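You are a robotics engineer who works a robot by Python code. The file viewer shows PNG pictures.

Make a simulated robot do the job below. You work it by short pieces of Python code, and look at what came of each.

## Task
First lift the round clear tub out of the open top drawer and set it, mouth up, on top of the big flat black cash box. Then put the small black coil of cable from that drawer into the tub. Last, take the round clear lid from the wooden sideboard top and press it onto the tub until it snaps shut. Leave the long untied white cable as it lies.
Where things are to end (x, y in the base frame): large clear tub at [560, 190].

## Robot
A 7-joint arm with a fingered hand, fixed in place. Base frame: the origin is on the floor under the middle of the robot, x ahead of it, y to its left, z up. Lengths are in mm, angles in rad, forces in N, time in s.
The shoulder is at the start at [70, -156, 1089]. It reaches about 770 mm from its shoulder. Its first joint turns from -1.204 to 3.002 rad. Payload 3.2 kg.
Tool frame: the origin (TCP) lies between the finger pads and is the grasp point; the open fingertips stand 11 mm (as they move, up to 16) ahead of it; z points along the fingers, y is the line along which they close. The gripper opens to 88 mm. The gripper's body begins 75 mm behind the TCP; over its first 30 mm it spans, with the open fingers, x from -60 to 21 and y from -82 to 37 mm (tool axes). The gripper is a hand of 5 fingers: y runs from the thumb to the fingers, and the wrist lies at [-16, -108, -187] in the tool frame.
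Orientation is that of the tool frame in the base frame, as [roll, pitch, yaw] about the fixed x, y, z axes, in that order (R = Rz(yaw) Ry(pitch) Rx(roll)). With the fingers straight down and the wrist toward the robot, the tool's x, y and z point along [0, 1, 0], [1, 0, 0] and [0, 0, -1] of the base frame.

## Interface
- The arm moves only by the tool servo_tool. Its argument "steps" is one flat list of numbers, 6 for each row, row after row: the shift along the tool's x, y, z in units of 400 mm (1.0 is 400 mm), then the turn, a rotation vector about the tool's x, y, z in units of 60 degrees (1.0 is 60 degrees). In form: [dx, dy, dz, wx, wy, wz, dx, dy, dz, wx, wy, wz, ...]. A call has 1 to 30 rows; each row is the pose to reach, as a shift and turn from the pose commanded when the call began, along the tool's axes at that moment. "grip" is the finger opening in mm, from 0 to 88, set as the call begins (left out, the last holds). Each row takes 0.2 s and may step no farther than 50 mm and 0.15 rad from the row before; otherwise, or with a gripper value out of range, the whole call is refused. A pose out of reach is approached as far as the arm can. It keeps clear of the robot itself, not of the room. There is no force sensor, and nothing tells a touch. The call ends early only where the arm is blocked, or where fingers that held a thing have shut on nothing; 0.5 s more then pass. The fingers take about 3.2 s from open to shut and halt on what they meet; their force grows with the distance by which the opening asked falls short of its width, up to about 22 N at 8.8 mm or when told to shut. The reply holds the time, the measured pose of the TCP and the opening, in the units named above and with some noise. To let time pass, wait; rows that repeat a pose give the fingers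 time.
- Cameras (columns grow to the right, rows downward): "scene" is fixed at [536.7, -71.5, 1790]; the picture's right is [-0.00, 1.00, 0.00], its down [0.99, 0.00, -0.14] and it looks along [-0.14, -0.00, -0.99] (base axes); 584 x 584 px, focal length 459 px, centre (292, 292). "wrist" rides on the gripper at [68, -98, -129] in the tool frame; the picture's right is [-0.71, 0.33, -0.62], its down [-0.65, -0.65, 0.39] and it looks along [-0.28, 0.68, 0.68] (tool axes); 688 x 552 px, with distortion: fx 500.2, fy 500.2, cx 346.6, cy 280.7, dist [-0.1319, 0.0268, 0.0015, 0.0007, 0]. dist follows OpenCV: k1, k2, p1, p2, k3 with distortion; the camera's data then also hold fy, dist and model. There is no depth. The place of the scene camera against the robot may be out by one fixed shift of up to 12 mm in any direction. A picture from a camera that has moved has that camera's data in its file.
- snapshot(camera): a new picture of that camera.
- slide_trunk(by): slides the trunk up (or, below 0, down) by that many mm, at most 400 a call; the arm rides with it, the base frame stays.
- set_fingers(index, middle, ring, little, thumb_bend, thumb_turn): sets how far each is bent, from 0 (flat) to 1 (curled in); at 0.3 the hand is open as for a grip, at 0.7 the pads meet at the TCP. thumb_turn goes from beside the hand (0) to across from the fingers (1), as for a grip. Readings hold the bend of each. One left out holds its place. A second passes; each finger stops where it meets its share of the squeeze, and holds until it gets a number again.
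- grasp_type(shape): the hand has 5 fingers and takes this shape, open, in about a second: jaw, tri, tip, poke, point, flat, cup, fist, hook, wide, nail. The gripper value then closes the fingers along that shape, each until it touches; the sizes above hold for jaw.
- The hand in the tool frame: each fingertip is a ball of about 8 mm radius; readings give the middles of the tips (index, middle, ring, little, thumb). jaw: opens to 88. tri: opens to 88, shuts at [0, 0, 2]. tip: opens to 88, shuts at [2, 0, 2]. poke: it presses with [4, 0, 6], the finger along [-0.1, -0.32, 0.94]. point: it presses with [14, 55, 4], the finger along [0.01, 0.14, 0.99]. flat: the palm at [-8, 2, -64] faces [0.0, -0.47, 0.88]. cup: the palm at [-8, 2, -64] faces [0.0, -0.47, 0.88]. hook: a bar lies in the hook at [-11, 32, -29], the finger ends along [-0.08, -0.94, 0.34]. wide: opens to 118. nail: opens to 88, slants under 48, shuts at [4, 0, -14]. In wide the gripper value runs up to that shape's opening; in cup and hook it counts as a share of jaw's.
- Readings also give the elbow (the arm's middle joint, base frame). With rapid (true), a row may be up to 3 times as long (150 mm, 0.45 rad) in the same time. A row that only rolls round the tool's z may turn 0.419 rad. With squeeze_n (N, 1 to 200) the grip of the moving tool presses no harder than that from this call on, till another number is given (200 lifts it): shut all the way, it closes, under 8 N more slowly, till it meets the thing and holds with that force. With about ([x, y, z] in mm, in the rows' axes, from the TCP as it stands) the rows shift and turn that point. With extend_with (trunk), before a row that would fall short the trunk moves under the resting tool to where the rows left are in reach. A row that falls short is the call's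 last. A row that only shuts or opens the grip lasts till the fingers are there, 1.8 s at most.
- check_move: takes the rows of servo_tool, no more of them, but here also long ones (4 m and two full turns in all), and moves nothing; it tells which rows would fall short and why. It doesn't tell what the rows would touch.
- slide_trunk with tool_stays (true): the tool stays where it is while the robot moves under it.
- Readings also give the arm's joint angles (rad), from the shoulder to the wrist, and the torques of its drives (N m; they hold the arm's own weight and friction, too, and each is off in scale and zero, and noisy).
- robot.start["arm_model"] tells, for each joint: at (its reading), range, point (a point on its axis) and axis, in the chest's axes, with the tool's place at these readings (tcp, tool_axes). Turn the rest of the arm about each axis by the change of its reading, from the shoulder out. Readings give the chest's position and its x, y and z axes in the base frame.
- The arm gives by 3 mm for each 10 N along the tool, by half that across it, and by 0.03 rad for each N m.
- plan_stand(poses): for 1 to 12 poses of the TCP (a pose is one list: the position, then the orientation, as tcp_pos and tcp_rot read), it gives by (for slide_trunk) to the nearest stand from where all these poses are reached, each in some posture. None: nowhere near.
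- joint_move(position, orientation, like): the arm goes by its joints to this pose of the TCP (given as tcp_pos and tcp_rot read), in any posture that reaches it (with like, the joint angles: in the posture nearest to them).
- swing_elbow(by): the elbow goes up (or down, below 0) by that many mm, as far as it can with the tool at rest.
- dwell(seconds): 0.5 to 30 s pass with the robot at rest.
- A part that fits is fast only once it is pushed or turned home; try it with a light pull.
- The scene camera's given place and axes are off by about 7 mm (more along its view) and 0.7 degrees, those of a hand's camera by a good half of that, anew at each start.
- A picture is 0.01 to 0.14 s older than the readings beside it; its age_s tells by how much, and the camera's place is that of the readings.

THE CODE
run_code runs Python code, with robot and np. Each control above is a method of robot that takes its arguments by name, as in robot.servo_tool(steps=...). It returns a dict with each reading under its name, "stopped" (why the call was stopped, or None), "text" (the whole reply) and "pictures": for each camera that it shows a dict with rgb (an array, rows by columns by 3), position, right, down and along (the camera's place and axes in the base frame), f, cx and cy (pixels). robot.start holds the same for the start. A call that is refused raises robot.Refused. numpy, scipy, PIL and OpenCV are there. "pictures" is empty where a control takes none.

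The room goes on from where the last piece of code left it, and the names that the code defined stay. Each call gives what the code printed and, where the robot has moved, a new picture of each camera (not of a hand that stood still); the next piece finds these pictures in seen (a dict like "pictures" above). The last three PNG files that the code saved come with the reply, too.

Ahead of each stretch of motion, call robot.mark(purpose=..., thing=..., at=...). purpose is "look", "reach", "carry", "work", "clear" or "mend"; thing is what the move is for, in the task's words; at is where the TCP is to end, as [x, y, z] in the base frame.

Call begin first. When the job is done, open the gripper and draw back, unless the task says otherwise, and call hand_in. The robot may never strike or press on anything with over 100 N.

Request:
begin()

```text
The code runs in /workdir/runs/start0.
clock: 0.0
tcp_pos: [335.2, -429.7, 1082.9]
tcp_rot: [-3.142, -0.001, 1.572]
opening: 87.9
shape: jaw
bend: [0.3, 0.3, 0.3, 0.3, 0.3, 0.98]
fingertips: [[8.9, 49.7, -0.6], [-9.7, 52.4, 2.8], [-27.3, 50.5, -0.6], [-46.0, 46.6, -20.6], [0.1, -52.6, 2.4]]
joint angles: [2.492, -0.175, -1.525, 1.868, -1.833, 1.494, 1.463]
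joint torques: [7.68, -4.59, -3.86, -3.9, 0.71, 0.13, 0.12]
elbow: [222.4, -144.3, 1283.9]
trunk travel left (down, up): [-714.0, 126.0]
chest position: [-0.9, -0.7, 1088.4]
chest axes: [[1.0, -0.0002, -0.0003], [0.0002, 1.0, 0.0015], [0.0003, -0.0015, 1.0]]
at 0 s; pictures: scene, wrist
```

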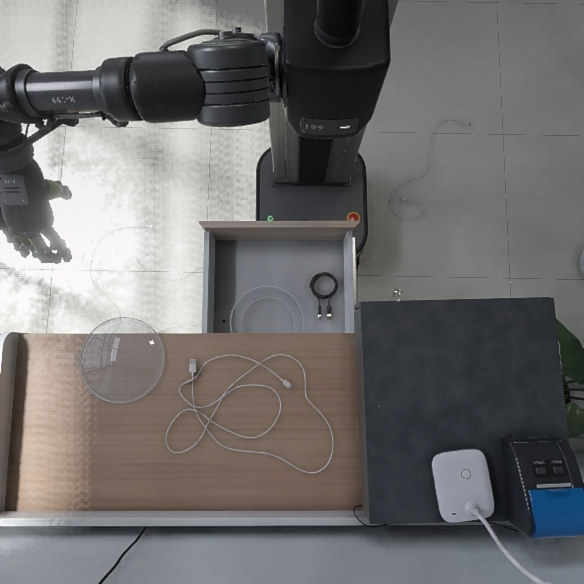

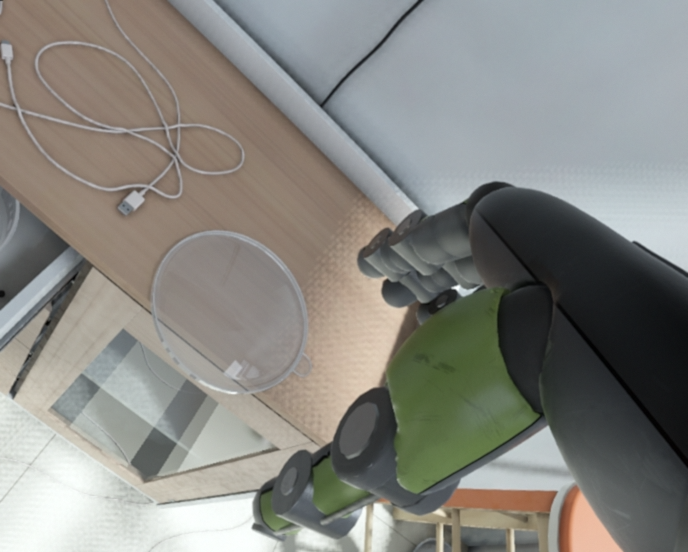

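```python
import numpy as np, cv2
from PIL import Image
s=robot.start
print(s.keys())
for k,v in s['pictures'].items():
    print(k,{a:(b if a!='rgb' else b.shape) for a,b in v.items()})
print(s['arm_model'])
print(s['text'])
def crop(p,box,sc,name):
    im=Image.fromarray(p['rgb']).crop(box); im=im.resize((int(im.width*sc),int(im.height*sc)),Image.BICUBIC); im.save(name)
S0=s['pictures']['scene']; W0=s['pictures']['wrist']
crop(S0,(190,205,380,355),6,'a.png')
crop(S0,(60,300,200,420),8,'b.png')
crop(W0,(120,200,360,420),4.5,'c.png')
```

```text
dict_keys(['stopped', 'text', 'clock', 'tcp_pos', 'tcp_rot', 'opening', 'shape', 'bend', 'fingertips', 'joint angles', 'joint torques', 'elbow', 'trunk travel left (down, up)', 'chest position', 'chest axes', 'pictures', 'arm_model'])
scene {'position': array([ 536.7,  -71.5, 1790. ]), 'right': array([-0.0034,  1.    ,  0.    ]), 'down': array([ 0.9903,  0.0034, -0.1386]), 'along': array([-1.386e-01, -5.000e-04, -9.904e-01]), 'f': 459.3, 'cx': 292.0, 'cy': 292.0, 'age_s': 0.02, 'rgb': (584, 584, 3)}
wrist {'position': array([ 237.3, -360.7, 1214.1]), 'right': array([ 0.333 , -0.7068,  0.6242]), 'down': array([-0.6536, -0.6501, -0.3875]), 'along': array([ 0.6797, -0.2789, -0.6784]), 'f': 500.2, 'cx': 346.6, 'cy': 280.7, 'fy': 500.2, 'dist': array([-0.1319,  0.0268,  0.0015,  0.0007,  0.    ]), 'model': 'radial', 'age_s': 0.045, 'rgb': (552, 688, 3)}
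{'at': [2.49303, -0.17383, -1.52455, 1.86733, -1.83172, 1.49435, 1.46241], 'range': [[-1.15192, 2.96706], [-0.40143, 2.56563], [-2.56563, 2.56563], [0.03491, 2.51327], [-2.86234, 2.86234], [-2.00713, 2.00713], [-3.00197, 3.00197]], 'point': [[69.7, -88.5, 0.4], [69.7, -154.1, 0.5], [114.0, -141.2, 59.0], [221.4, -138.5, 198.7], [234.8, -237.9, 208.8], [226.8, -441.9, 183.5], [260.0, -442.0, 139.6]], 'axis': [[0.0, -1.0, 0.0015], [0.7971, -0.0009, -0.6038], [0.5947, 0.1741, 0.7849], [0.7915, 0.0446, -0.6096], [-0.0388, -0.9917, -0.1229], [0.7935, -0.1053, 0.5993], [0.6026, -0.0017, -0.7981]], 'slides': [False, False, False, False, False, False, False], 'tcp': [334.7, -426.2, -3.2], 'tool_axes': [[-0.0013, 1.0, -0.0031], [1.0, 0.0013, 0.0009], [0.0009, -0.0031, -1.0]]}
clock: 0.0
tcp_pos: [335.2, -429.7, 1082.9]
tcp_rot: [-3.142, -0.001, 1.572]
opening: 87.9
shape: jaw
bend: [0.3, 0.3, 0.3, 0.3, 0.3, 0.98]
fingertips: [[8.9, 49.7, -0.6], [-9.7, 52.4, 2.8], [-27.3, 50.5, -0.6], [-46.0, 46.6, -20.6], [0.1, -52.6, 2.4]]
joint angles: [2.492, -0.175, -1.525, 1.868, -1.833, 1.494, 1.463]
joint torques: [7.68, -4.59, -3.86, -3.9, 0.71, 0.13, 0.12]
elbow: [222.4, -144.3, 1283.9]
trunk travel left (down, up): [-714.0, 126.0]
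chest position: [-0.9, -0.7, 1088.4]
chest axes: [[1.0, -0.0002, -0.0003], [0.0002, 1.0, 0.0015], [0.0003, -0.0015, 1.0]]
at 0 s; pictures: a.png, b.png, c.png
```

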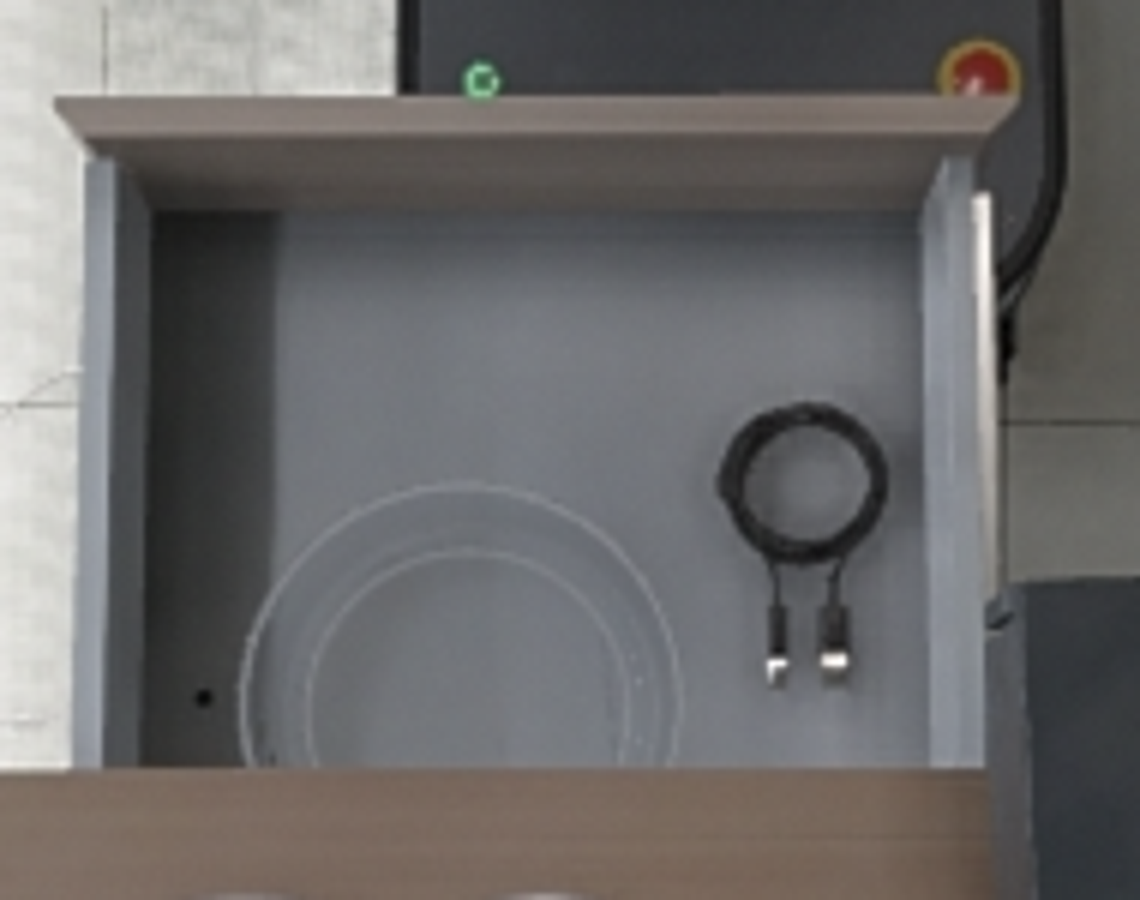

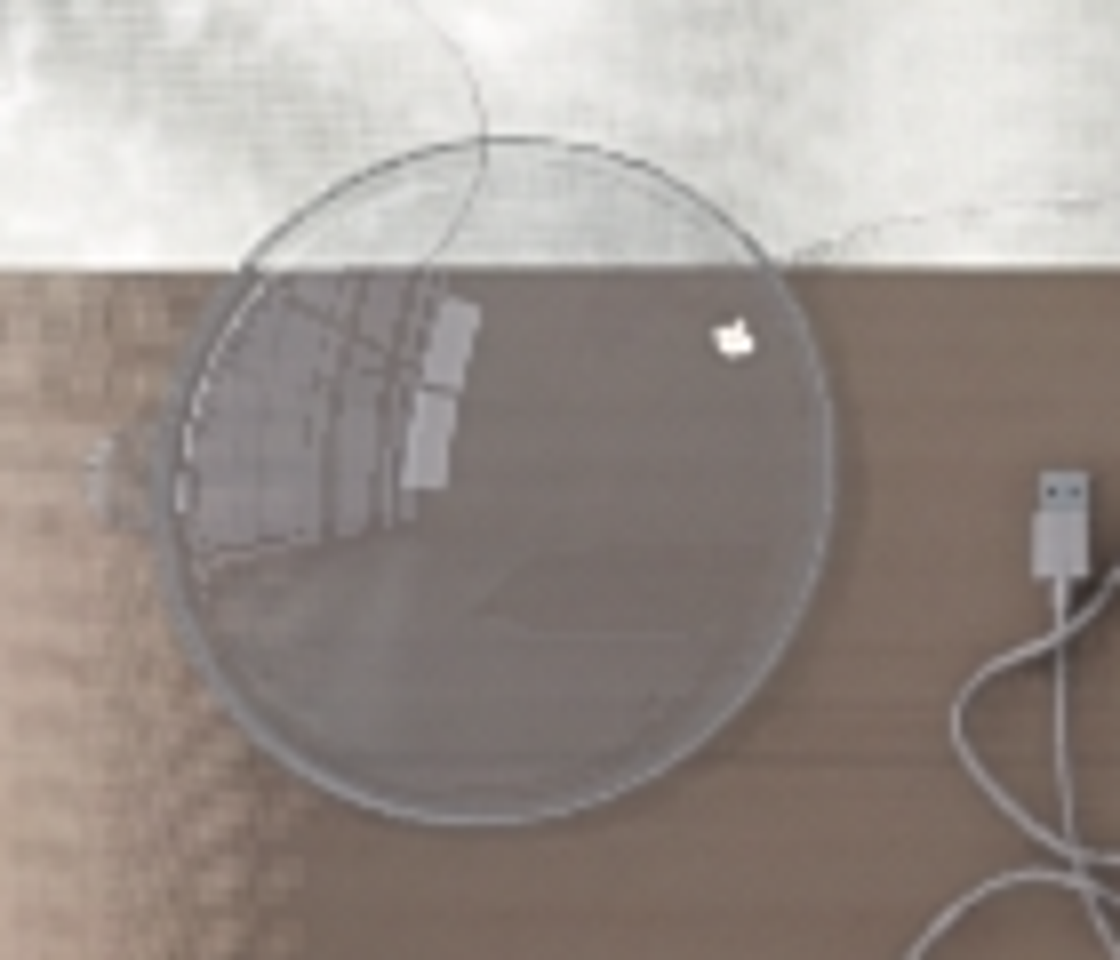

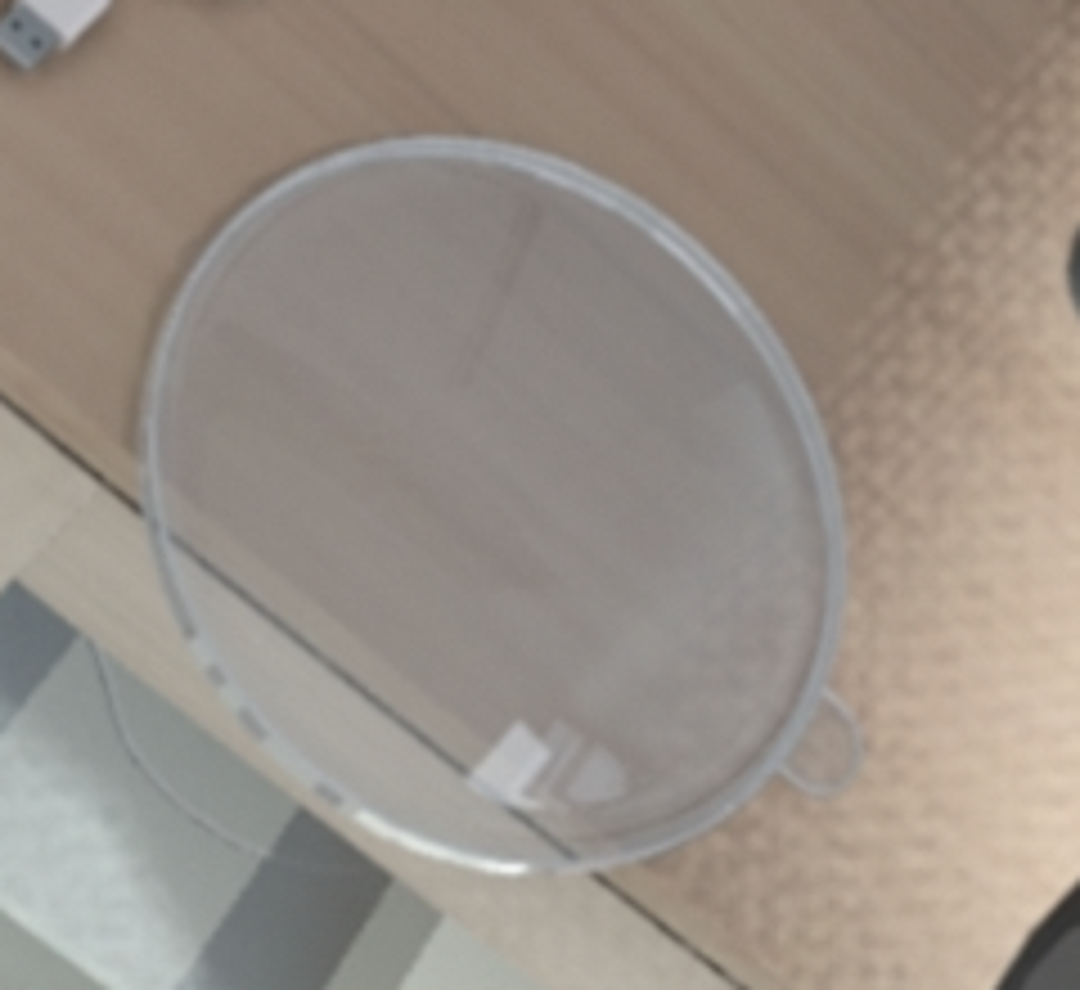

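```python
from scipy.spatial.transform import Rotation as Rot
from scipy.optimize import least_squares
def ray(p,u,v):
    if 'dist' in p:
        K=np.array([[p['f'],0,p['cx']],[0,p['fy'],p['cy']],[0,0,1]])
        x,y=cv2.undistortPointsIter(np.array([[[u,v]]],float),K,np.array(p['dist']),None,None,(3,100,1e-9))[0,0]
    else: x,y=(u-p['cx'])/p['f'],(v-p['cy'])/p['f']
    d=x*np.array(p['right'])+y*np.array(p['down'])+np.array(p['along'])
    return np.array(p['position'],float),d/np.linalg.norm(d)
def onz(p,u,v,z):
    o,d=ray(p,u,v); return o+d*(z-o[2])/d[2]
def proj(p,X):
    X=np.atleast_2d(X)-np.array(p['position'])
    c=np.stack([X@p['right'],X@p['down'],X@p['along']],1)
    x,y=c[:,0]/c[:,2],c[:,1]/c[:,2]
    if 'dist' in p:
        k1,k2,p1,p2,k3=p['dist']; r2=x*x+y*y; g=1+k1*r2+k2*r2*r2+k3*r2**3
        x,y=x*g+2*p1*x*y+p2*(r2+2*x*x),y*g+p1*(r2+2*y*y)+2*p2*x*y
    return np.stack([x*p['f']+p['cx'],y*p['f']+p['cy']],1)
def tri(*obs):
    A=np.zeros((3,3));b=np.zeros(3);rs=[]
    for p,u,v in obs:
        o,d=ray(p,u,v);M=np.eye(3)-np.outer(d,d);A+=M;b+=M@o;rs.append((o,M))
    X=np.linalg.solve(A,b)
    return X.round(1),[round(float(np.linalg.norm(M@(X-o))),1) for o,M in rs]
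from PIL import ImageDraw
def crop(p,box,sc,name,pts=None,grid=None,stretch=False):
    a=p['rgb'][box[1]:box[3],box[0]:box[2]].astype(float)
    if stretch:
        lo,hi=np.percentile(a,[1,99]) if stretch is True else stretch
        a=np.clip((a-lo)/(hi-lo)*255,0,255)
    im=Image.fromarray(a.astype(np.uint8)); im=im.resize((int(im.width*sc),int(im.height*sc)),Image.BICUBIC)
    d=ImageDraw.Draw(im)
    if grid:
        for u in range((box[0]//grid+1)*grid,box[2],grid):
            x=(u+.5-box[0])*sc; d.line([x,0,x,8],fill=(255,255,0)); d.text((x+2,8),str(u),fill=(255,255,0))
        for v in range((box[1]//grid+1)*grid,box[3],grid):
            y=(v+.5-box[1])*sc; d.line([0,y,8,y],fill=(255,255,0)); d.text((10,y-5),str(v),fill=(255,255,0))
    if pts is not None:
        cols=[(255,0,0),(0,255,0),(0,128,255),(255,255,0),(255,0,255)]
        for i,P in enumerate(pts):
            for u,v in np.atleast_2d(P):
                x,y=(u+.5-box[0])*sc,(v+.5-box[1])*sc
                d.ellipse([x-1.5,y-1.5,x+1.5,y+1.5],fill=cols[i%5])
    im.save(name)
crop(S0,(150,320,350,490),6,'a.png',grid=10)
crop(W0,(0,0,260,240),4.5,'b.png',grid=10)
crop(W0,(0,170,160,420),4.5,'c.png',grid=10)
print(tri((S0,192.5,359),(W0,123,212)))
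print(tri((S0,287,383),(W0,7,52)))
```

```text
(array([ 543.4, -291.7,  763.3]), [0.1, 0.1])
(array([596.5, -84.3, 763.3]), [2.6, 2.6])
at 0 s; pictures: a.png, b.png, c.png
```

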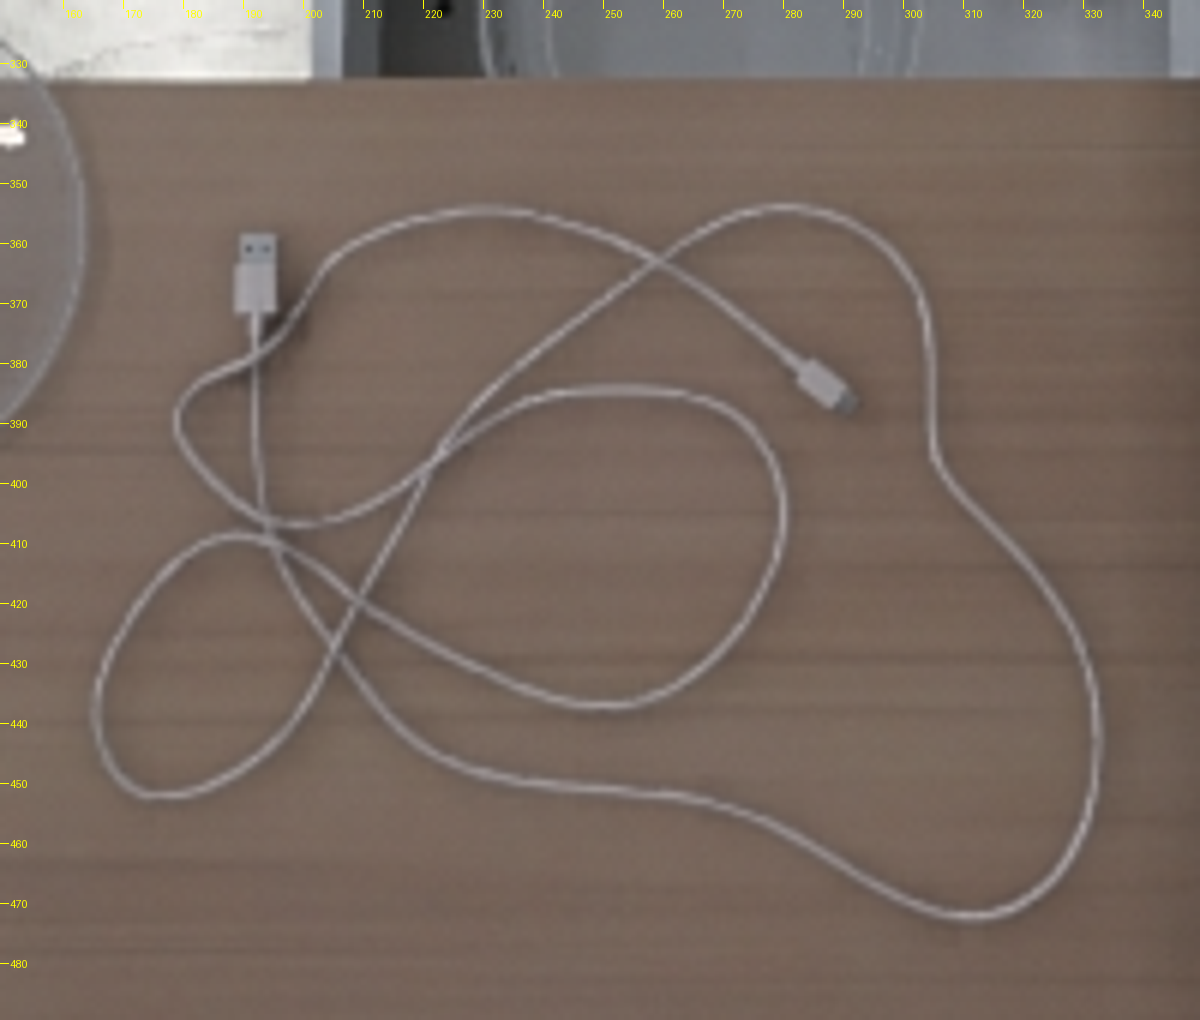

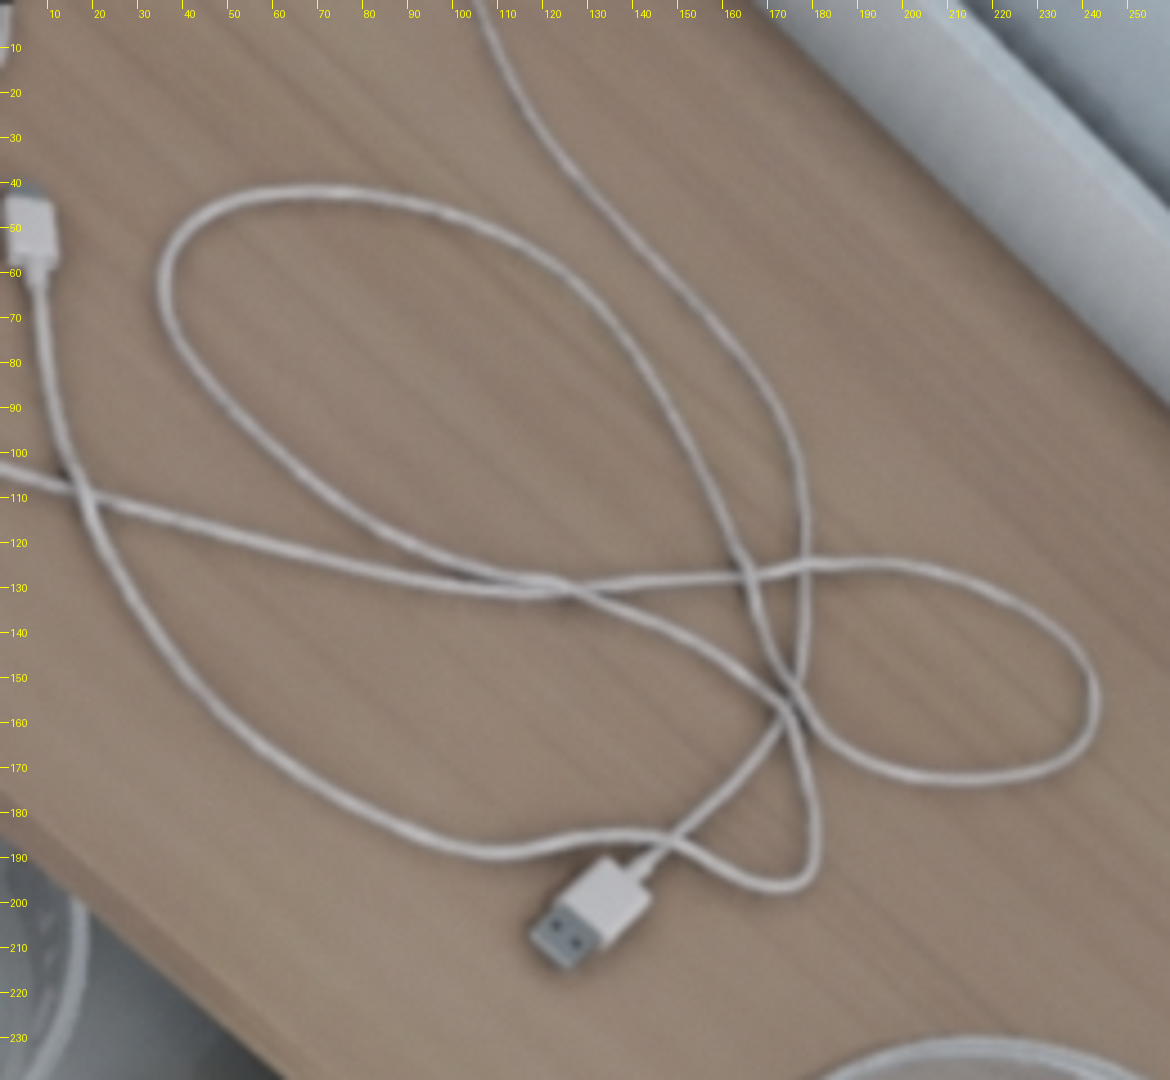

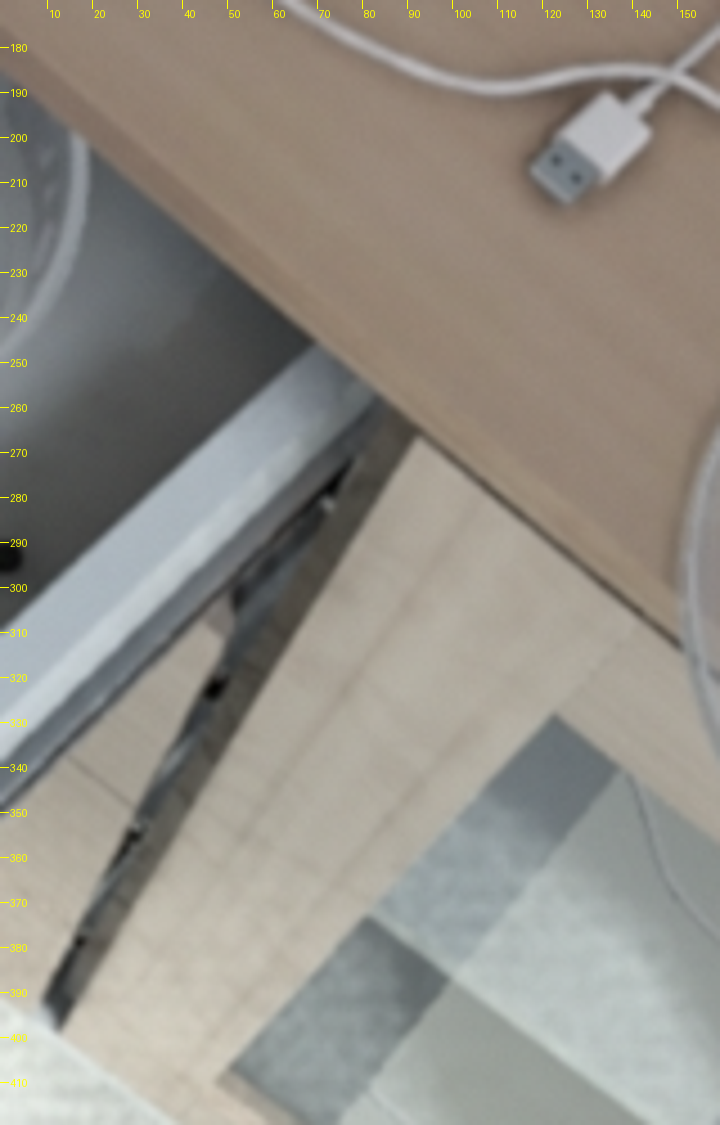

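```python
pairs=[((192.5,361),(125.3,207)),((259,363),(18.5,109.5)),((192,378.5),(149,186)),((209,420),(166,127)),((205,428),(178.5,125)),((286.5,383.7),(6.5,50.5))]
for a,b in pairs: print(tri((S0,*a),(W0,*b)))
print('dot',tri((S0,223.5,320.8),(W0,1,294)))
for n,(u,v,z) in dict(edgeL=(180,333,760),edgeR=(340,332.5,760),lidL=(79,358,765),lidR=(164,358,765),lidT=(123,316.5,765),lidB=(120,403,765),
  tubL=(229.5,323,720),tubR=(303,323,720),tubT=(268,285.3,720),tubbL=(241,323,650),tubbR=(294.5,323,650),tubbT=(268,296.5,650),
  coilL=(309.3,285,650),coilR=(337.5,285,650),coilT=(324,271.5,650),coilB=(324,298.5,650),plug=(328,318,650),
  frontT=(280,221,740),frontI=(280,227,740),floorF=(280,240,645),floorL=(214,290,645),floorR=(344,290,645),
  boxFL=(361,302,870),boxFR=(554,297,870),boxBL=(369,524,870)).items(): print(n,onz(S0,u,v,z).round(1))
crop(S0,(215,265,365,345),8,'a.png',grid=10,stretch=(70,170))
crop(S0,(330,200,584,560),3,'b.png',grid=20,stretch=(0,170))
crop(S0,(0,0,300,300),3.5,'c.png',grid=20,stretch=(0,170))
```

```text
(array([ 547.6, -290.4,  767. ]), [0.3, 0.3])
(array([ 552.5, -145.5,  763.4]), [1.4, 1.4])
(array([ 585.7, -290.3,  769.6]), [0.5, 0.5])
(array([ 674.4, -251.3,  762.8]), [0.2, 0.2])
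(array([ 691. , -259. ,  763.2]), [0.7, 0.7])
(array([597.1, -84.4, 764.9]), [1.3, 1.3])
dot (array([ 448.5, -245.5,  628.4]), [0.3, 0.3])
edgeL [ 486.  -322.2  760. ]
edgeR [483.7  35.7 760. ]
lidL [ 542.1 -542.   765. ]
lidR [ 541.4 -354.2  765. ]
lidT [ 449.9 -449.8  765. ]
lidB [ 638.8 -446.1  765. ]
tubL [ 460.4 -217.4  720. ]
tubR [459.8 -46.2 720. ]
tubT [ 371.2 -128.7  720. ]
tubbL [ 455.3 -198.4  650. ]
tubbR [454.9 -65.6 650. ]
tubbT [ 388.7 -132.1  650. ]
coilL [359.3 -28.7 650. ]
coilR [359.   42.1 650. ]
coilT [324.7   8.4 650. ]
coilB [393.3   8.  650. ]
plug [442.1  17.7 650. ]
frontT [ 220.7 -100.9  740. ]
frontI [ 235.3 -100.8  740. ]
floorF [ 242.3 -103.2  645. ]
floorL [ 372.  -268.5  645. ]
floorR [370.9  58.9 645. ]
boxFL [427.8  67.2 870. ]
boxFR [416.3 457.2 870. ]
boxBL [849.9  75.  870. ]
at 0 s; pictures: a.png, b.png, c.png
```

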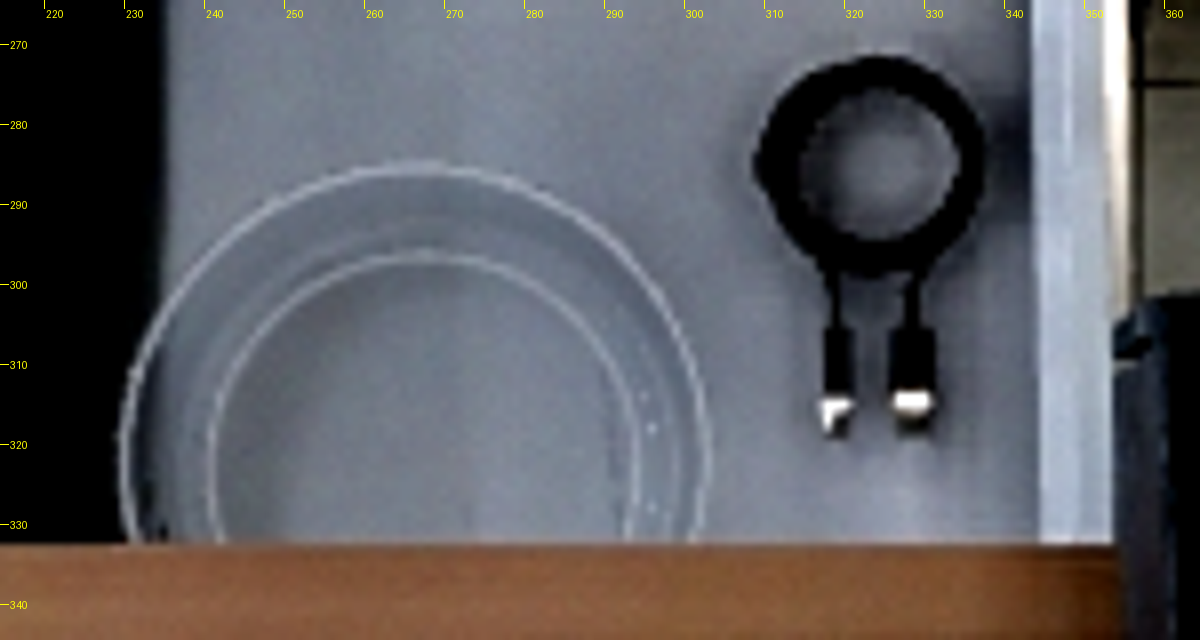

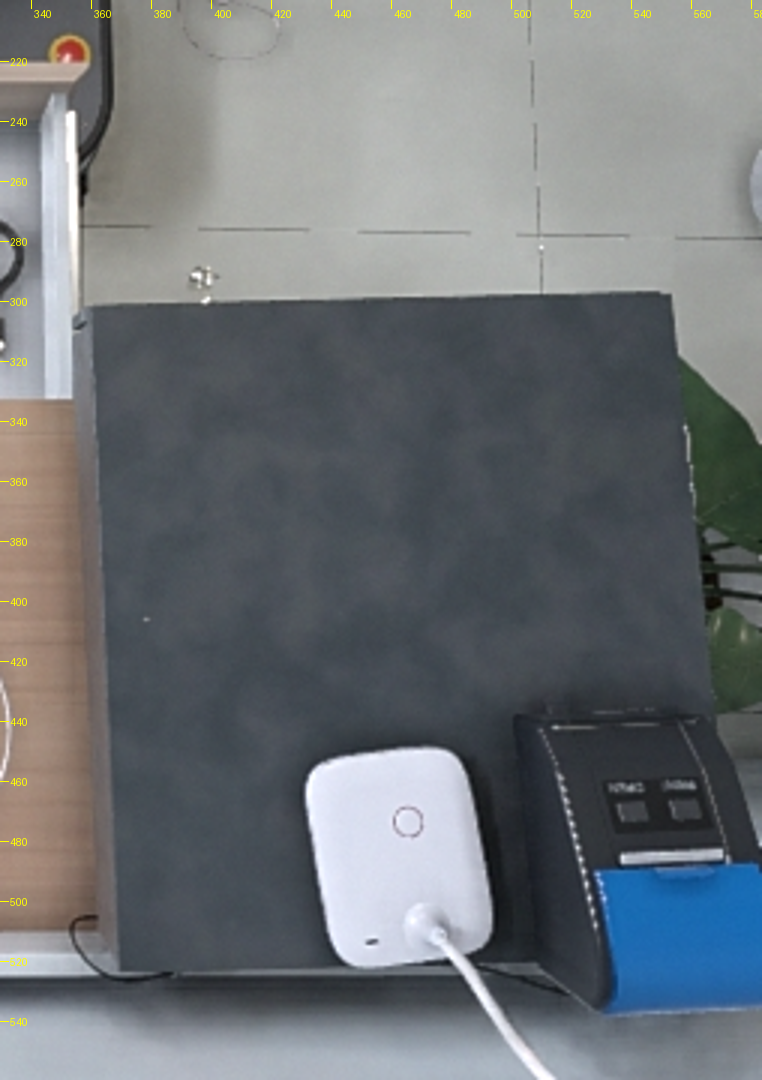

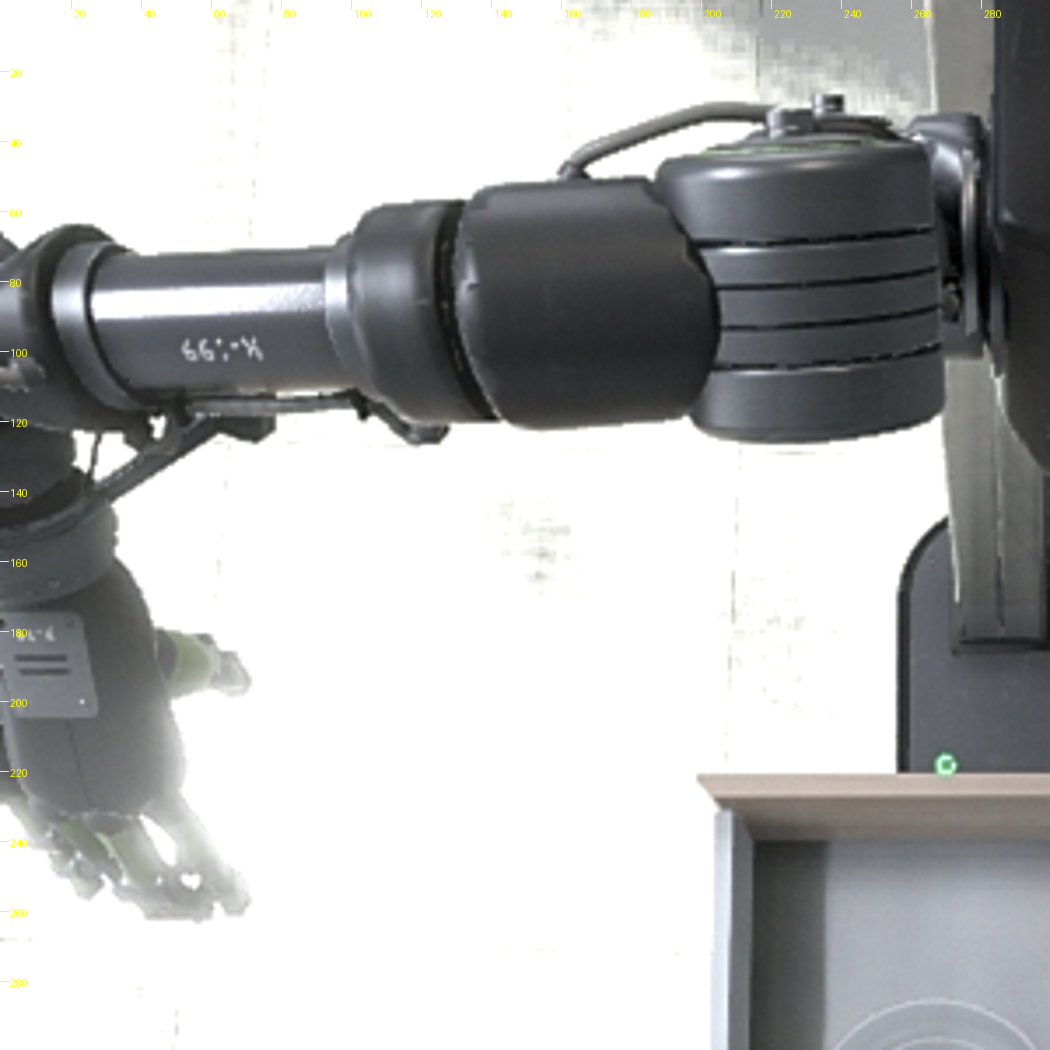

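```python
from scipy.spatial.transform import Slerp
from scipy.ndimage import map_coordinates, gaussian_filter
R0=np.array([[0,1,0],[1,0,0],[0,0,-1]],float).T
def ori(yaw,pitch=0,roll=0):
    # yaw about base z; pitch>0: fingers swing forward (tool z toward tool's forward); roll about forward axis
    return Rot.from_euler('z',yaw,degrees=True).as_matrix()@Rot.from_euler('x',roll,degrees=True).as_matrix()@Rot.from_euler('y',-pitch,degrees=True).as_matrix()@R0
def RM(r): return Rot.from_euler('xyz',r['tcp_rot']).as_matrix()
def eul(R): return Rot.from_matrix(R).as_euler('xyz')
cmd=[np.array(s['tcp_pos'],float),R0.copy()]
def path(wps,step=30,astep=0.1,ease=True,start=None):
    P=[(start or cmd)[0]]+[np.array(w[0],float) for w in wps]; Rs=[(start or cmd)[1]]+[w[1] for w in wps]
    L=[0]
    for i in range(1,len(P)):
        st=wps[i-1][2] if len(wps[i-1])>2 else step
        L.append(L[-1]+max(np.linalg.norm(P[i]-P[i-1])/st,Rot.from_matrix(Rs[i-1].T@Rs[i]).magnitude()/astep,1e-6))
    n=int(np.ceil(L[-1]))
    w=np.ones(max(n,1))
    if ease and n>=2: w=np.r_[0.5,np.ones(n-1),0.6,0.25]
    t=np.cumsum(w)/w.sum()*L[-1]; t[-1]=L[-1]
    sl=Slerp(L,Rot.from_matrix(Rs)); P=np.array(P)
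    return [(np.array([np.interp(x,L,P[:,k]) for k in range(3)]),sl(x).as_matrix()) for x in t]
def rows(ps):
    out=[]
    for p,R in ps:
        out+=list(cmd[1].T@(np.array(p)-cmd[0])/400)+list(Rot.from_matrix(cmd[1].T@R).as_rotvec()/(np.pi/3))
    return [float(x) for x in out]
log=[]
def show(r):
    print({k:r[k] for k in ['stopped','clock','tcp_pos','tcp_rot','opening','bend','joint angles','joint torques','elbow','chest position'] if k in r})
def go(wps,step=30,astep=0.1,ease=True,quiet=False,raw=False,**kw):
    global last
    ps=wps if raw else path(wps,step,astep,ease)
    assert len(ps)<=30,len(ps)
    r=robot.servo_tool(steps=rows(ps),**kw); last=r; log.append(r)
    cmd[0],cmd[1]=np.array(ps[-1][0],float),ps[-1][1]
    e=np.array(r['tcp_pos'])-cmd[0]; a=Rot.from_matrix(RM(r)@cmd[1].T).as_rotvec()
    if not quiet: show(r); print('err',e.round(1),a.round(3))
    if r['stopped']: print('STOPPED',r['text'])
    return r
def chk(wps): 
    r=robot.check_move(steps=rows([(w[0],w[1]) for w in wps])); print(r['text'])
def circ(c,r,n=72,a0=0,a1=360):
    a=np.radians(np.linspace(a0,a1,n,endpoint=False)); return np.c_[c[0]+r*np.cos(a),c[1]+r*np.sin(a),np.full(n,c[2])]
def fitc(P):
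    P=np.array(P)[:,:2]; A=np.c_[2*P,np.ones(len(P))]; x=np.linalg.lstsq(A,(P**2).sum(1),rcond=None)[0]; r=np.sqrt(x[2]+x[0]**2+x[1]**2)
    return x[:2].round(1),round(r,1),round(float(np.std(np.linalg.norm(P-x[:2],axis=1))),2)
rimS=[(229.8,322),(231,331),(233.5,305.5),(240,296),(252,288),(266.5,285.2),(281,288.3),(293,297),(300,308),(302.8,322),(301.7,331)]
rimW=[(16.5,201),(17,212),(14.5,224),(9,236),(1,245)]
for z in (670,680,690,700,710):
    c,r,e=fitc([onz(S0,u,v,z) for u,v in rimS]); print(z,c,r,e,[round(np.linalg.norm(onz(W0,u,v,z)[:2]-c)-r,1) for u,v in rimW])
chk([([335,-185,860],ori(25,12)),([380,-170,670],ori(25,14)),([305,-170,690],ori(25,14)),([305,-170,950],ori(25,14)),([490,145,950],ori(30,14)),([490,145,900],ori(30,14))])
```

```text
670 [ 452.3 -134.8] 89.1 0.43 [np.float64(2.1), np.float64(1.3), np.float64(-0.2), np.float64(-1.9), np.float64(-4.6)]
680 [ 453.  -134.2] 88.3 0.42 [np.float64(0.7), np.float64(0.9), np.float64(0.5), np.float64(-0.1), np.float64(-1.8)]
690 [ 453.8 -133.7] 87.5 0.42 [np.float64(-0.5), np.float64(0.8), np.float64(1.5), np.float64(2.1), np.float64(1.3)]
700 [ 454.5 -133.1] 86.7 0.41 [np.float64(-0.9), np.float64(1.4), np.float64(3.2), np.float64(4.8), np.float64(4.8)]
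710 [ 455.3 -132.5] 85.9 0.41 [np.float64(-0.8), np.float64(2.5), np.float64(5.3), np.float64(7.8), np.float64(8.6)]
would fall short: row 1, 2, 3, 4, 5, 6 (row 1: joint 4 at its end (1 is at the shoulder); short by 133.0 mm and 0.192 rad; another posture of the arm reaches the last pose; with extend_with the robot looks for a place from which the rows are in reach)
fingertips at the last pose, as now bent (base frame): [[527.0, 178.0, 914.0], [539.0, 163.0, 910.0], [546.0, 147.0, 914.0], [548.0, 127.0, 932.0], [445.0, 121.0, 886.0]]
at 0 s; pictures: scene, wrist
```

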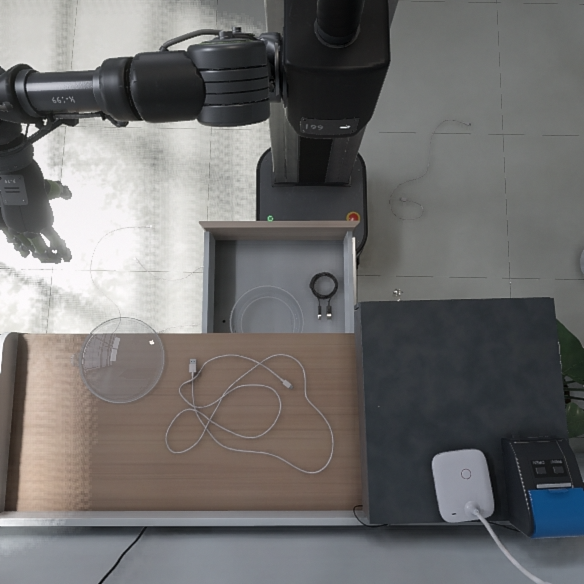

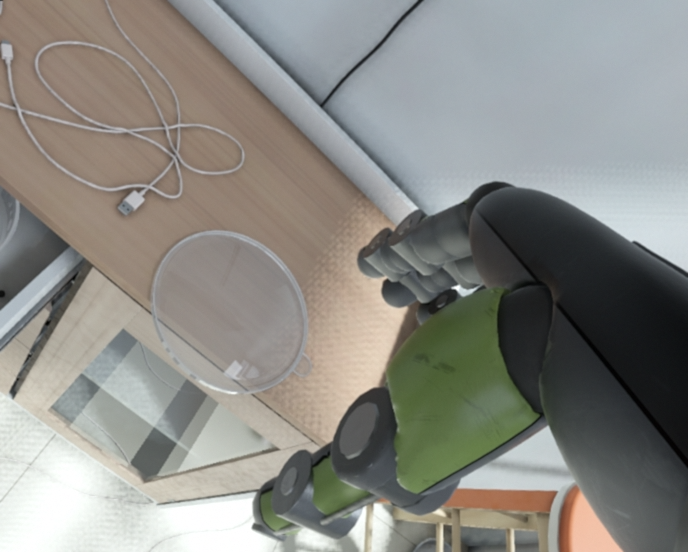

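```python
AM=s['arm_model']; q0=np.array(AM['at']); PT=np.array(AM['point']); AX=np.array(AM['axis']); RG=np.array(AM['range'])
TA=np.array(AM['tool_axes']).T
def fk(q,chest=(-0.9,-0.7,1088.4),CA=np.array(s['chest axes']).T,full=False):
    R=np.eye(3);t=np.zeros(3);pts=[];axs=[]
    for i in range(7):
        pts.append(R@PT[i]+t);axs.append(R@AX[i])
        Ri=Rot.from_rotvec(AX[i]/np.linalg.norm(AX[i])*(q[i]-q0[i])).as_matrix()
        t=t+R@(PT[i]-Ri@PT[i]);R=R@Ri
    p=CA@(R@np.array(AM['tcp'])+t)+chest; Rt=CA@R@TA
    if full: return p,Rt,np.array(pts)@CA.T+chest,np.array(axs)@CA.T
    return p,Rt
p,R,pts,axs=fk(s['joint angles'],full=True); print(p,pts.round(0), R.T@(pts[5]-p), R.T@axs[6])
q=q0.copy(); q[3]=2.51; pts=fk(q,full=True)[2]; print('min dist',np.linalg.norm(pts[5]-pts[1]))
def jac(q,ch):
    p,R,pts,axs=fk(q,ch,full=True); return p,R,np.r_[np.cross(axs,p-pts).T/300,axs.T],pts
def track(q,ps,cz,verbose=True,every=3):
    q=np.array(q,float); ch=np.array([-0.9,-0.7,cz]); mid=RG.mean(1); hw=(RG[:,1]-RG[:,0])/2
    for i,(P,Rd) in enumerate(ps):
        for it in range(20):
            p,R,J,pts=jac(q,ch); e=np.r_[(P-p)/300,Rot.from_matrix(Rd@R.T).as_rotvec()]
            Jp=J.T@np.linalg.inv(J@J.T+1e-4*np.eye(6)); g=-((q-mid)/hw)**5
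            q=np.clip(q+Jp@e+(0.03*(np.eye(7)-Jp@J)@g if it<12 else 0),RG[:,0],RG[:,1])
        if verbose and (i%every==0 or i==len(ps)-1): print(np.round(P),'e',round(np.linalg.norm(e[:3])*300,1),q.round(2),'el',pts[3].round(),'wr',pts[5].round())
    return q
for yaw in (25,50,70):
    u=np.array([np.cos(np.radians(yaw)),np.sin(np.radians(yaw)),0])*83
    P=[np.array(c)-u for c in ([453,-134,660],[375,-134,680],[375,-134,830],[400,-30,930],[560,190,930],[560,190,900])]
    print(yaw,robot.plan_stand(poses=[list(map(float,np.r_[p,eul(ori(yaw,12))])) for p in P])['text'])
    print([ (p+ori(yaw,12)@[-16,-108,-187]-[70,-156,0]).round() for p in P])
```

```text
[ 333.44676653 -426.84488441 1084.24027751] [[  69.  -89. 1089.]
 [  69. -155. 1089.]
 [ 113. -142. 1147.]
 [ 221. -139. 1287.]
 [ 234. -239. 1297.]
 [ 226. -443. 1271.]
 [ 259. -443. 1227.]] [ -16.13850273 -107.75233452 -186.74884213] [-9.58772902e-06  6.01879341e-01  7.98649302e-01]
min dist 230.358472249798
25 by: None
[array([184., -89., 820.]), array([106., -89., 840.]), array([106., -89., 990.]), array([ 131.,   15., 1090.]), array([ 291.,  235., 1090.]), array([ 291.,  235., 1060.])]
50 by: -100.0
[array([ 249., -163.,  820.]), array([ 171., -163.,  840.]), array([ 171., -163.,  990.]), array([ 196.,  -59., 1090.]), array([ 356.,  161., 1090.]), array([ 356.,  161., 1060.])]
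70 by: 0.0
[array([ 320., -197.,  820.]), array([ 242., -197.,  840.]), array([ 242., -197.,  990.]), array([ 267.,  -93., 1090.]), array([ 427.,  127., 1090.]), array([ 427.,  127., 1060.])]
at 0 s; pictures: scene, wrist
```

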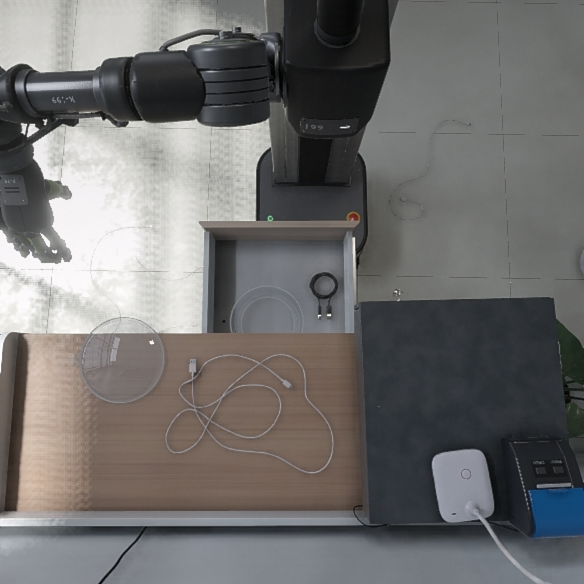

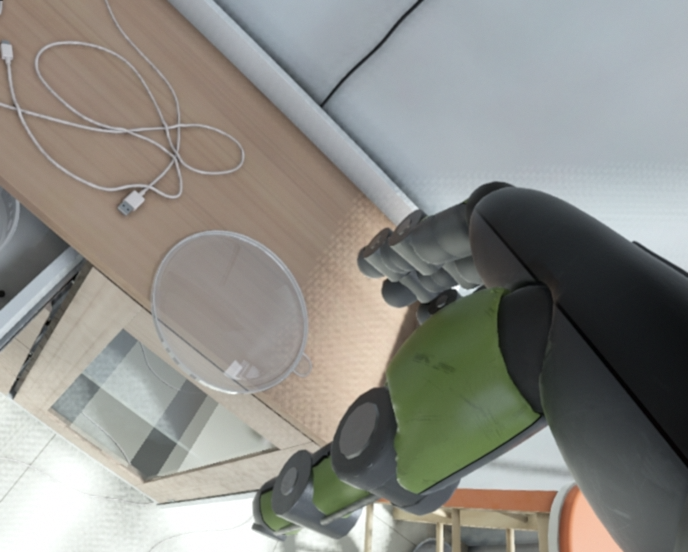

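```python
def tubpose(c,yaw,pitch=13,r=82):
    u=np.array([np.cos(np.radians(yaw)),np.sin(np.radians(yaw)),0])*r
    return (np.array(c,float)-u,ori(yaw,pitch))
W=[([385,-220,830],ori(50,13)),tubpose([453,-134,662],50),tubpose([445,-134,690],50),tubpose([375,-140,695],55),tubpose([375,-140,830],65),tubpose([440,-40,935],60),tubpose([560,190,935],50),tubpose([560,190,900],50)]
chk(W)
q=track(s['joint angles'],path(W),1088.4)
```

```text
every row is in reach
fingertips at the last pose, as now bent (base frame): [[531.0, 172.0, 913.0], [547.0, 162.0, 910.0], [560.0, 149.0, 913.0], [568.0, 131.0, 931.0], [474.0, 89.0, 887.0]]
[ 337. -420. 1072.] e 0.0 [ 2.48 -0.18 -1.5   1.9  -1.8   1.5   1.41] el [ 224. -139. 1284.] wr [ 229. -442. 1257.]
[ 351. -365. 1004.] e 0.0 [ 2.47 -0.22 -1.32  2.1  -1.7   1.48  1.11] el [ 229. -128. 1279.] wr [ 240. -416. 1183.]
[ 364. -309.  937.] e 0.0 [ 2.46 -0.17 -1.08  2.2  -1.6   1.43  0.81] el [ 236. -137. 1274.] wr [ 259. -390. 1108.]
[ 377. -253.  870.] e 0.0 [ 2.4  -0.05 -0.82  2.2  -1.53  1.35  0.53] el [ 251. -162. 1259.] wr [ 284. -362. 1033.]
[ 388. -215.  795.] e 0.0 [ 2.22  0.1  -0.6   2.09 -1.45  1.24  0.31] el [ 278. -196. 1219.] wr [ 306. -338.  952.]
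[ 396. -203.  708.] e 0.0 [ 1.95  0.25 -0.41  1.88 -1.34  1.14  0.18] el [ 300. -227. 1152.] wr [ 314. -326.  865.]
[ 379. -199.  691.] e 0.0 [ 1.9   0.3  -0.38  1.88 -1.34  1.12  0.1 ] el [ 299. -237. 1140.] wr [ 300. -323.  849.]
[ 331. -209.  731.] e 0.0 [ 2.04  0.29 -0.52  2.05 -1.51  1.21  0.03] el [ 288. -239. 1174.] wr [ 266. -342.  889.]
[ 339. -214.  819.] e 0.0 [ 2.32  0.12 -0.67  2.14 -1.74  1.31  0.22] el [ 263. -202. 1239.] wr [ 290. -353.  976.]
[ 369. -164.  881.] e 0.0 [ 2.57 -0.08 -0.58  2.25 -1.71  1.26  0.45] el [ 223. -150. 1285.] wr [ 315. -302. 1039.]
[ 402. -105.  935.] e 0.0 [ 2.81 -0.2  -0.38  2.28 -1.67  1.14  0.75] el [ 173. -115. 1313.] wr [ 342. -240. 1093.]
[438. -25. 935.] e 0.0 [ 2.85 -0.15 -0.05  2.21 -1.55  0.82  0.89] el [ 167. -119. 1316.] wr [ 370. -156. 1093.]
[475.  56. 935.] e 0.0 [ 2.74 -0.07  0.24  2.03 -1.5   0.48  0.99] el [ 191. -131. 1306.] wr [ 399.  -71. 1093.]
[507. 127. 925.] e 0.0 [ 2.53 -0.06  0.46  1.79 -1.53  0.19  1.06] el [ 232. -128. 1276.] wr [ 425.    4. 1083.]
[507. 127. 900.] e 0.0 [ 2.44 -0.03  0.48  1.79 -1.23  0.17  0.7 ] el [ 248. -133. 1262.] wr [ 425.    4. 1058.]
at 0 s; pictures: scene, wrist
```

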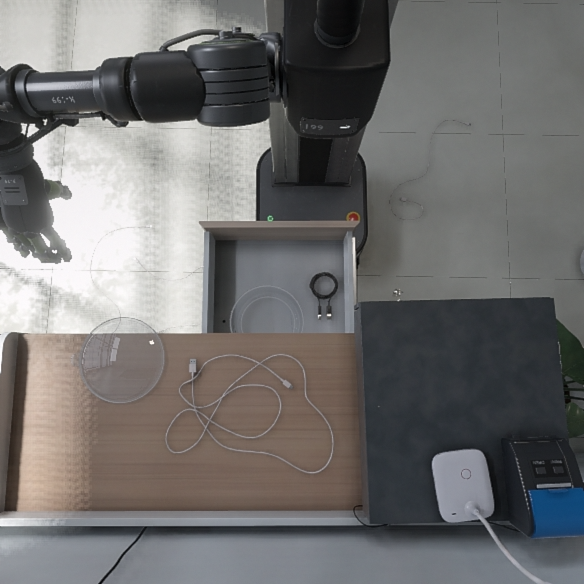

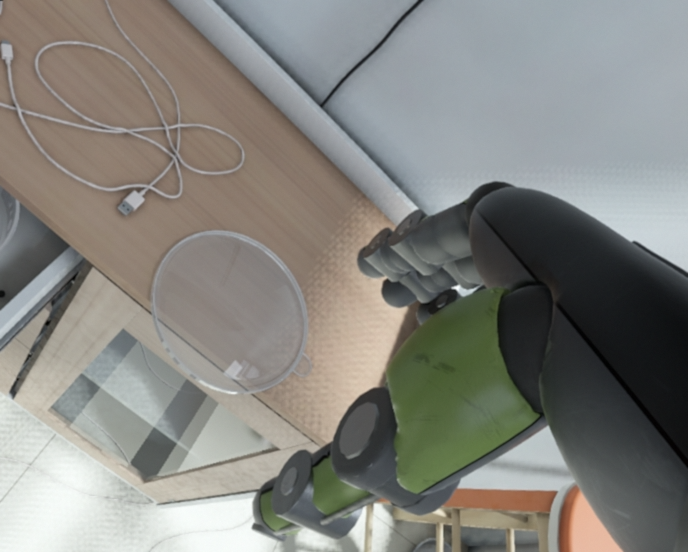

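```python
robot.mark(purpose="reach",thing="round clear tub",at=[400,-197,662])
r=go([([378,-235,860],ori(50,13))],step=32,grip=46)
print(r['fingertips'], r['pictures'].keys())
```

```text
{'stopped': None, 'clock': 3.2, 'tcp_pos': [377.9, -233.8, 859.8], 'tcp_rot': [2.918, -0.001, 2.441], 'opening': 48.8, 'bend': [0.51, 0.49, 0.49, 0.51, 0.48, 1.0], 'joint angles': [2.3, -0.108, -0.81, 2.176, -1.494, 1.459, 0.44], 'joint torques': [10.65, -2.79, -2.62, -1.59, 0.41, 0.89, 0.13], 'elbow': [269.7, -149.3, 1240.8], 'chest position': [-0.6, -0.4, 1088.4]}
err [-0.1  1.2 -0.2] [-0.002  0.003 -0.002]
[[9.1, 30.6, 3.1], [-10.1, 31.0, 2.5], [-27.2, 31.4, -0.7], [-43.9, 29.3, -13.5], [0.7, -32.4, 1.3]] dict_keys([])
at 3 s; pictures: scene, wrist
```

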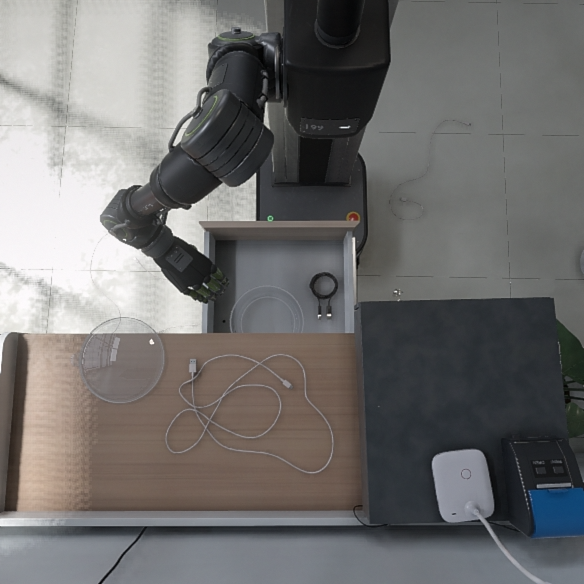

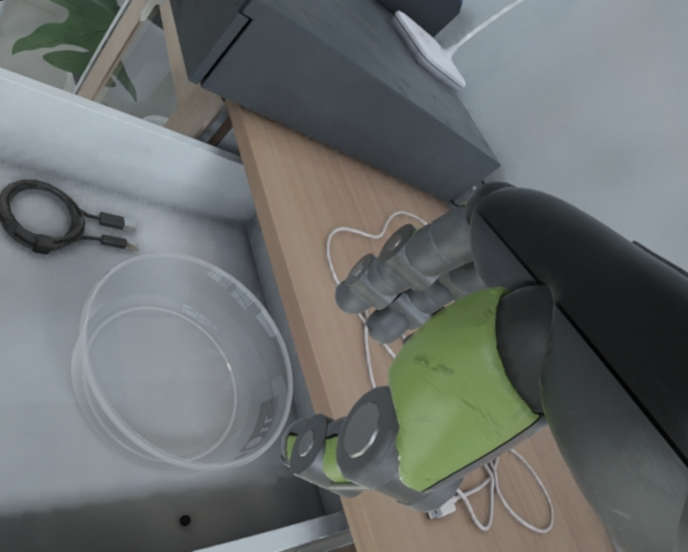

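```python
W1=seen['wrist']; S1=seen['scene']
print({a:b for a,b in W1.items() if a!='rgb'})
print('dot',tri((S0,223.5,320.8),(W1,185,520.5)),tri((W0,1,294),(W1,185,520.5)))
print('usb',tri((S0,192.5,361),(W1,435,514)),tri((W0,125.3,207),(W1,435,514)))
print('box back',tri((S0,369,523.5),(W1,500,165)))
crop(W1,(50,230,320,490),4,'a.png',grid=20,pts=[proj(W1,circ([453,-134,683],88))],stretch=(70,210))
crop(W1,(0,160,160,280),7,'b.png',grid=10)
crop(W1,(150,0,520,230),3,'c.png',grid=20)
```

```text
{'position': array([ 246.2, -284.7,  963.8]), 'right': array([ 0.6593, -0.3152,  0.6827]), 'down': array([ 0.1405, -0.8403, -0.5236]), 'along': array([ 0.7387,  0.4411, -0.5096]), 'f': 500.2, 'cx': 346.6, 'cy': 280.7, 'fy': 500.2, 'dist': array([-0.1319,  0.0268,  0.0015,  0.0007,  0.    ]), 'model': 'radial', 'age_s': 0.019}
dot (array([ 446.9, -243.8,  622.4]), [2.5, 2.5]) (array([ 460.4, -238.9,  597. ]), [0.7, 0.7])
usb (array([ 547.8, -292.1,  756.7]), [0.7, 0.7]) (array([ 558. , -289.6,  750.4]), [2.2, 2.2])
box back (array([856.7,  78.1, 848.3]), [0.5, 0.5])
at 3 s; pictures: a.png, b.png, c.png
```

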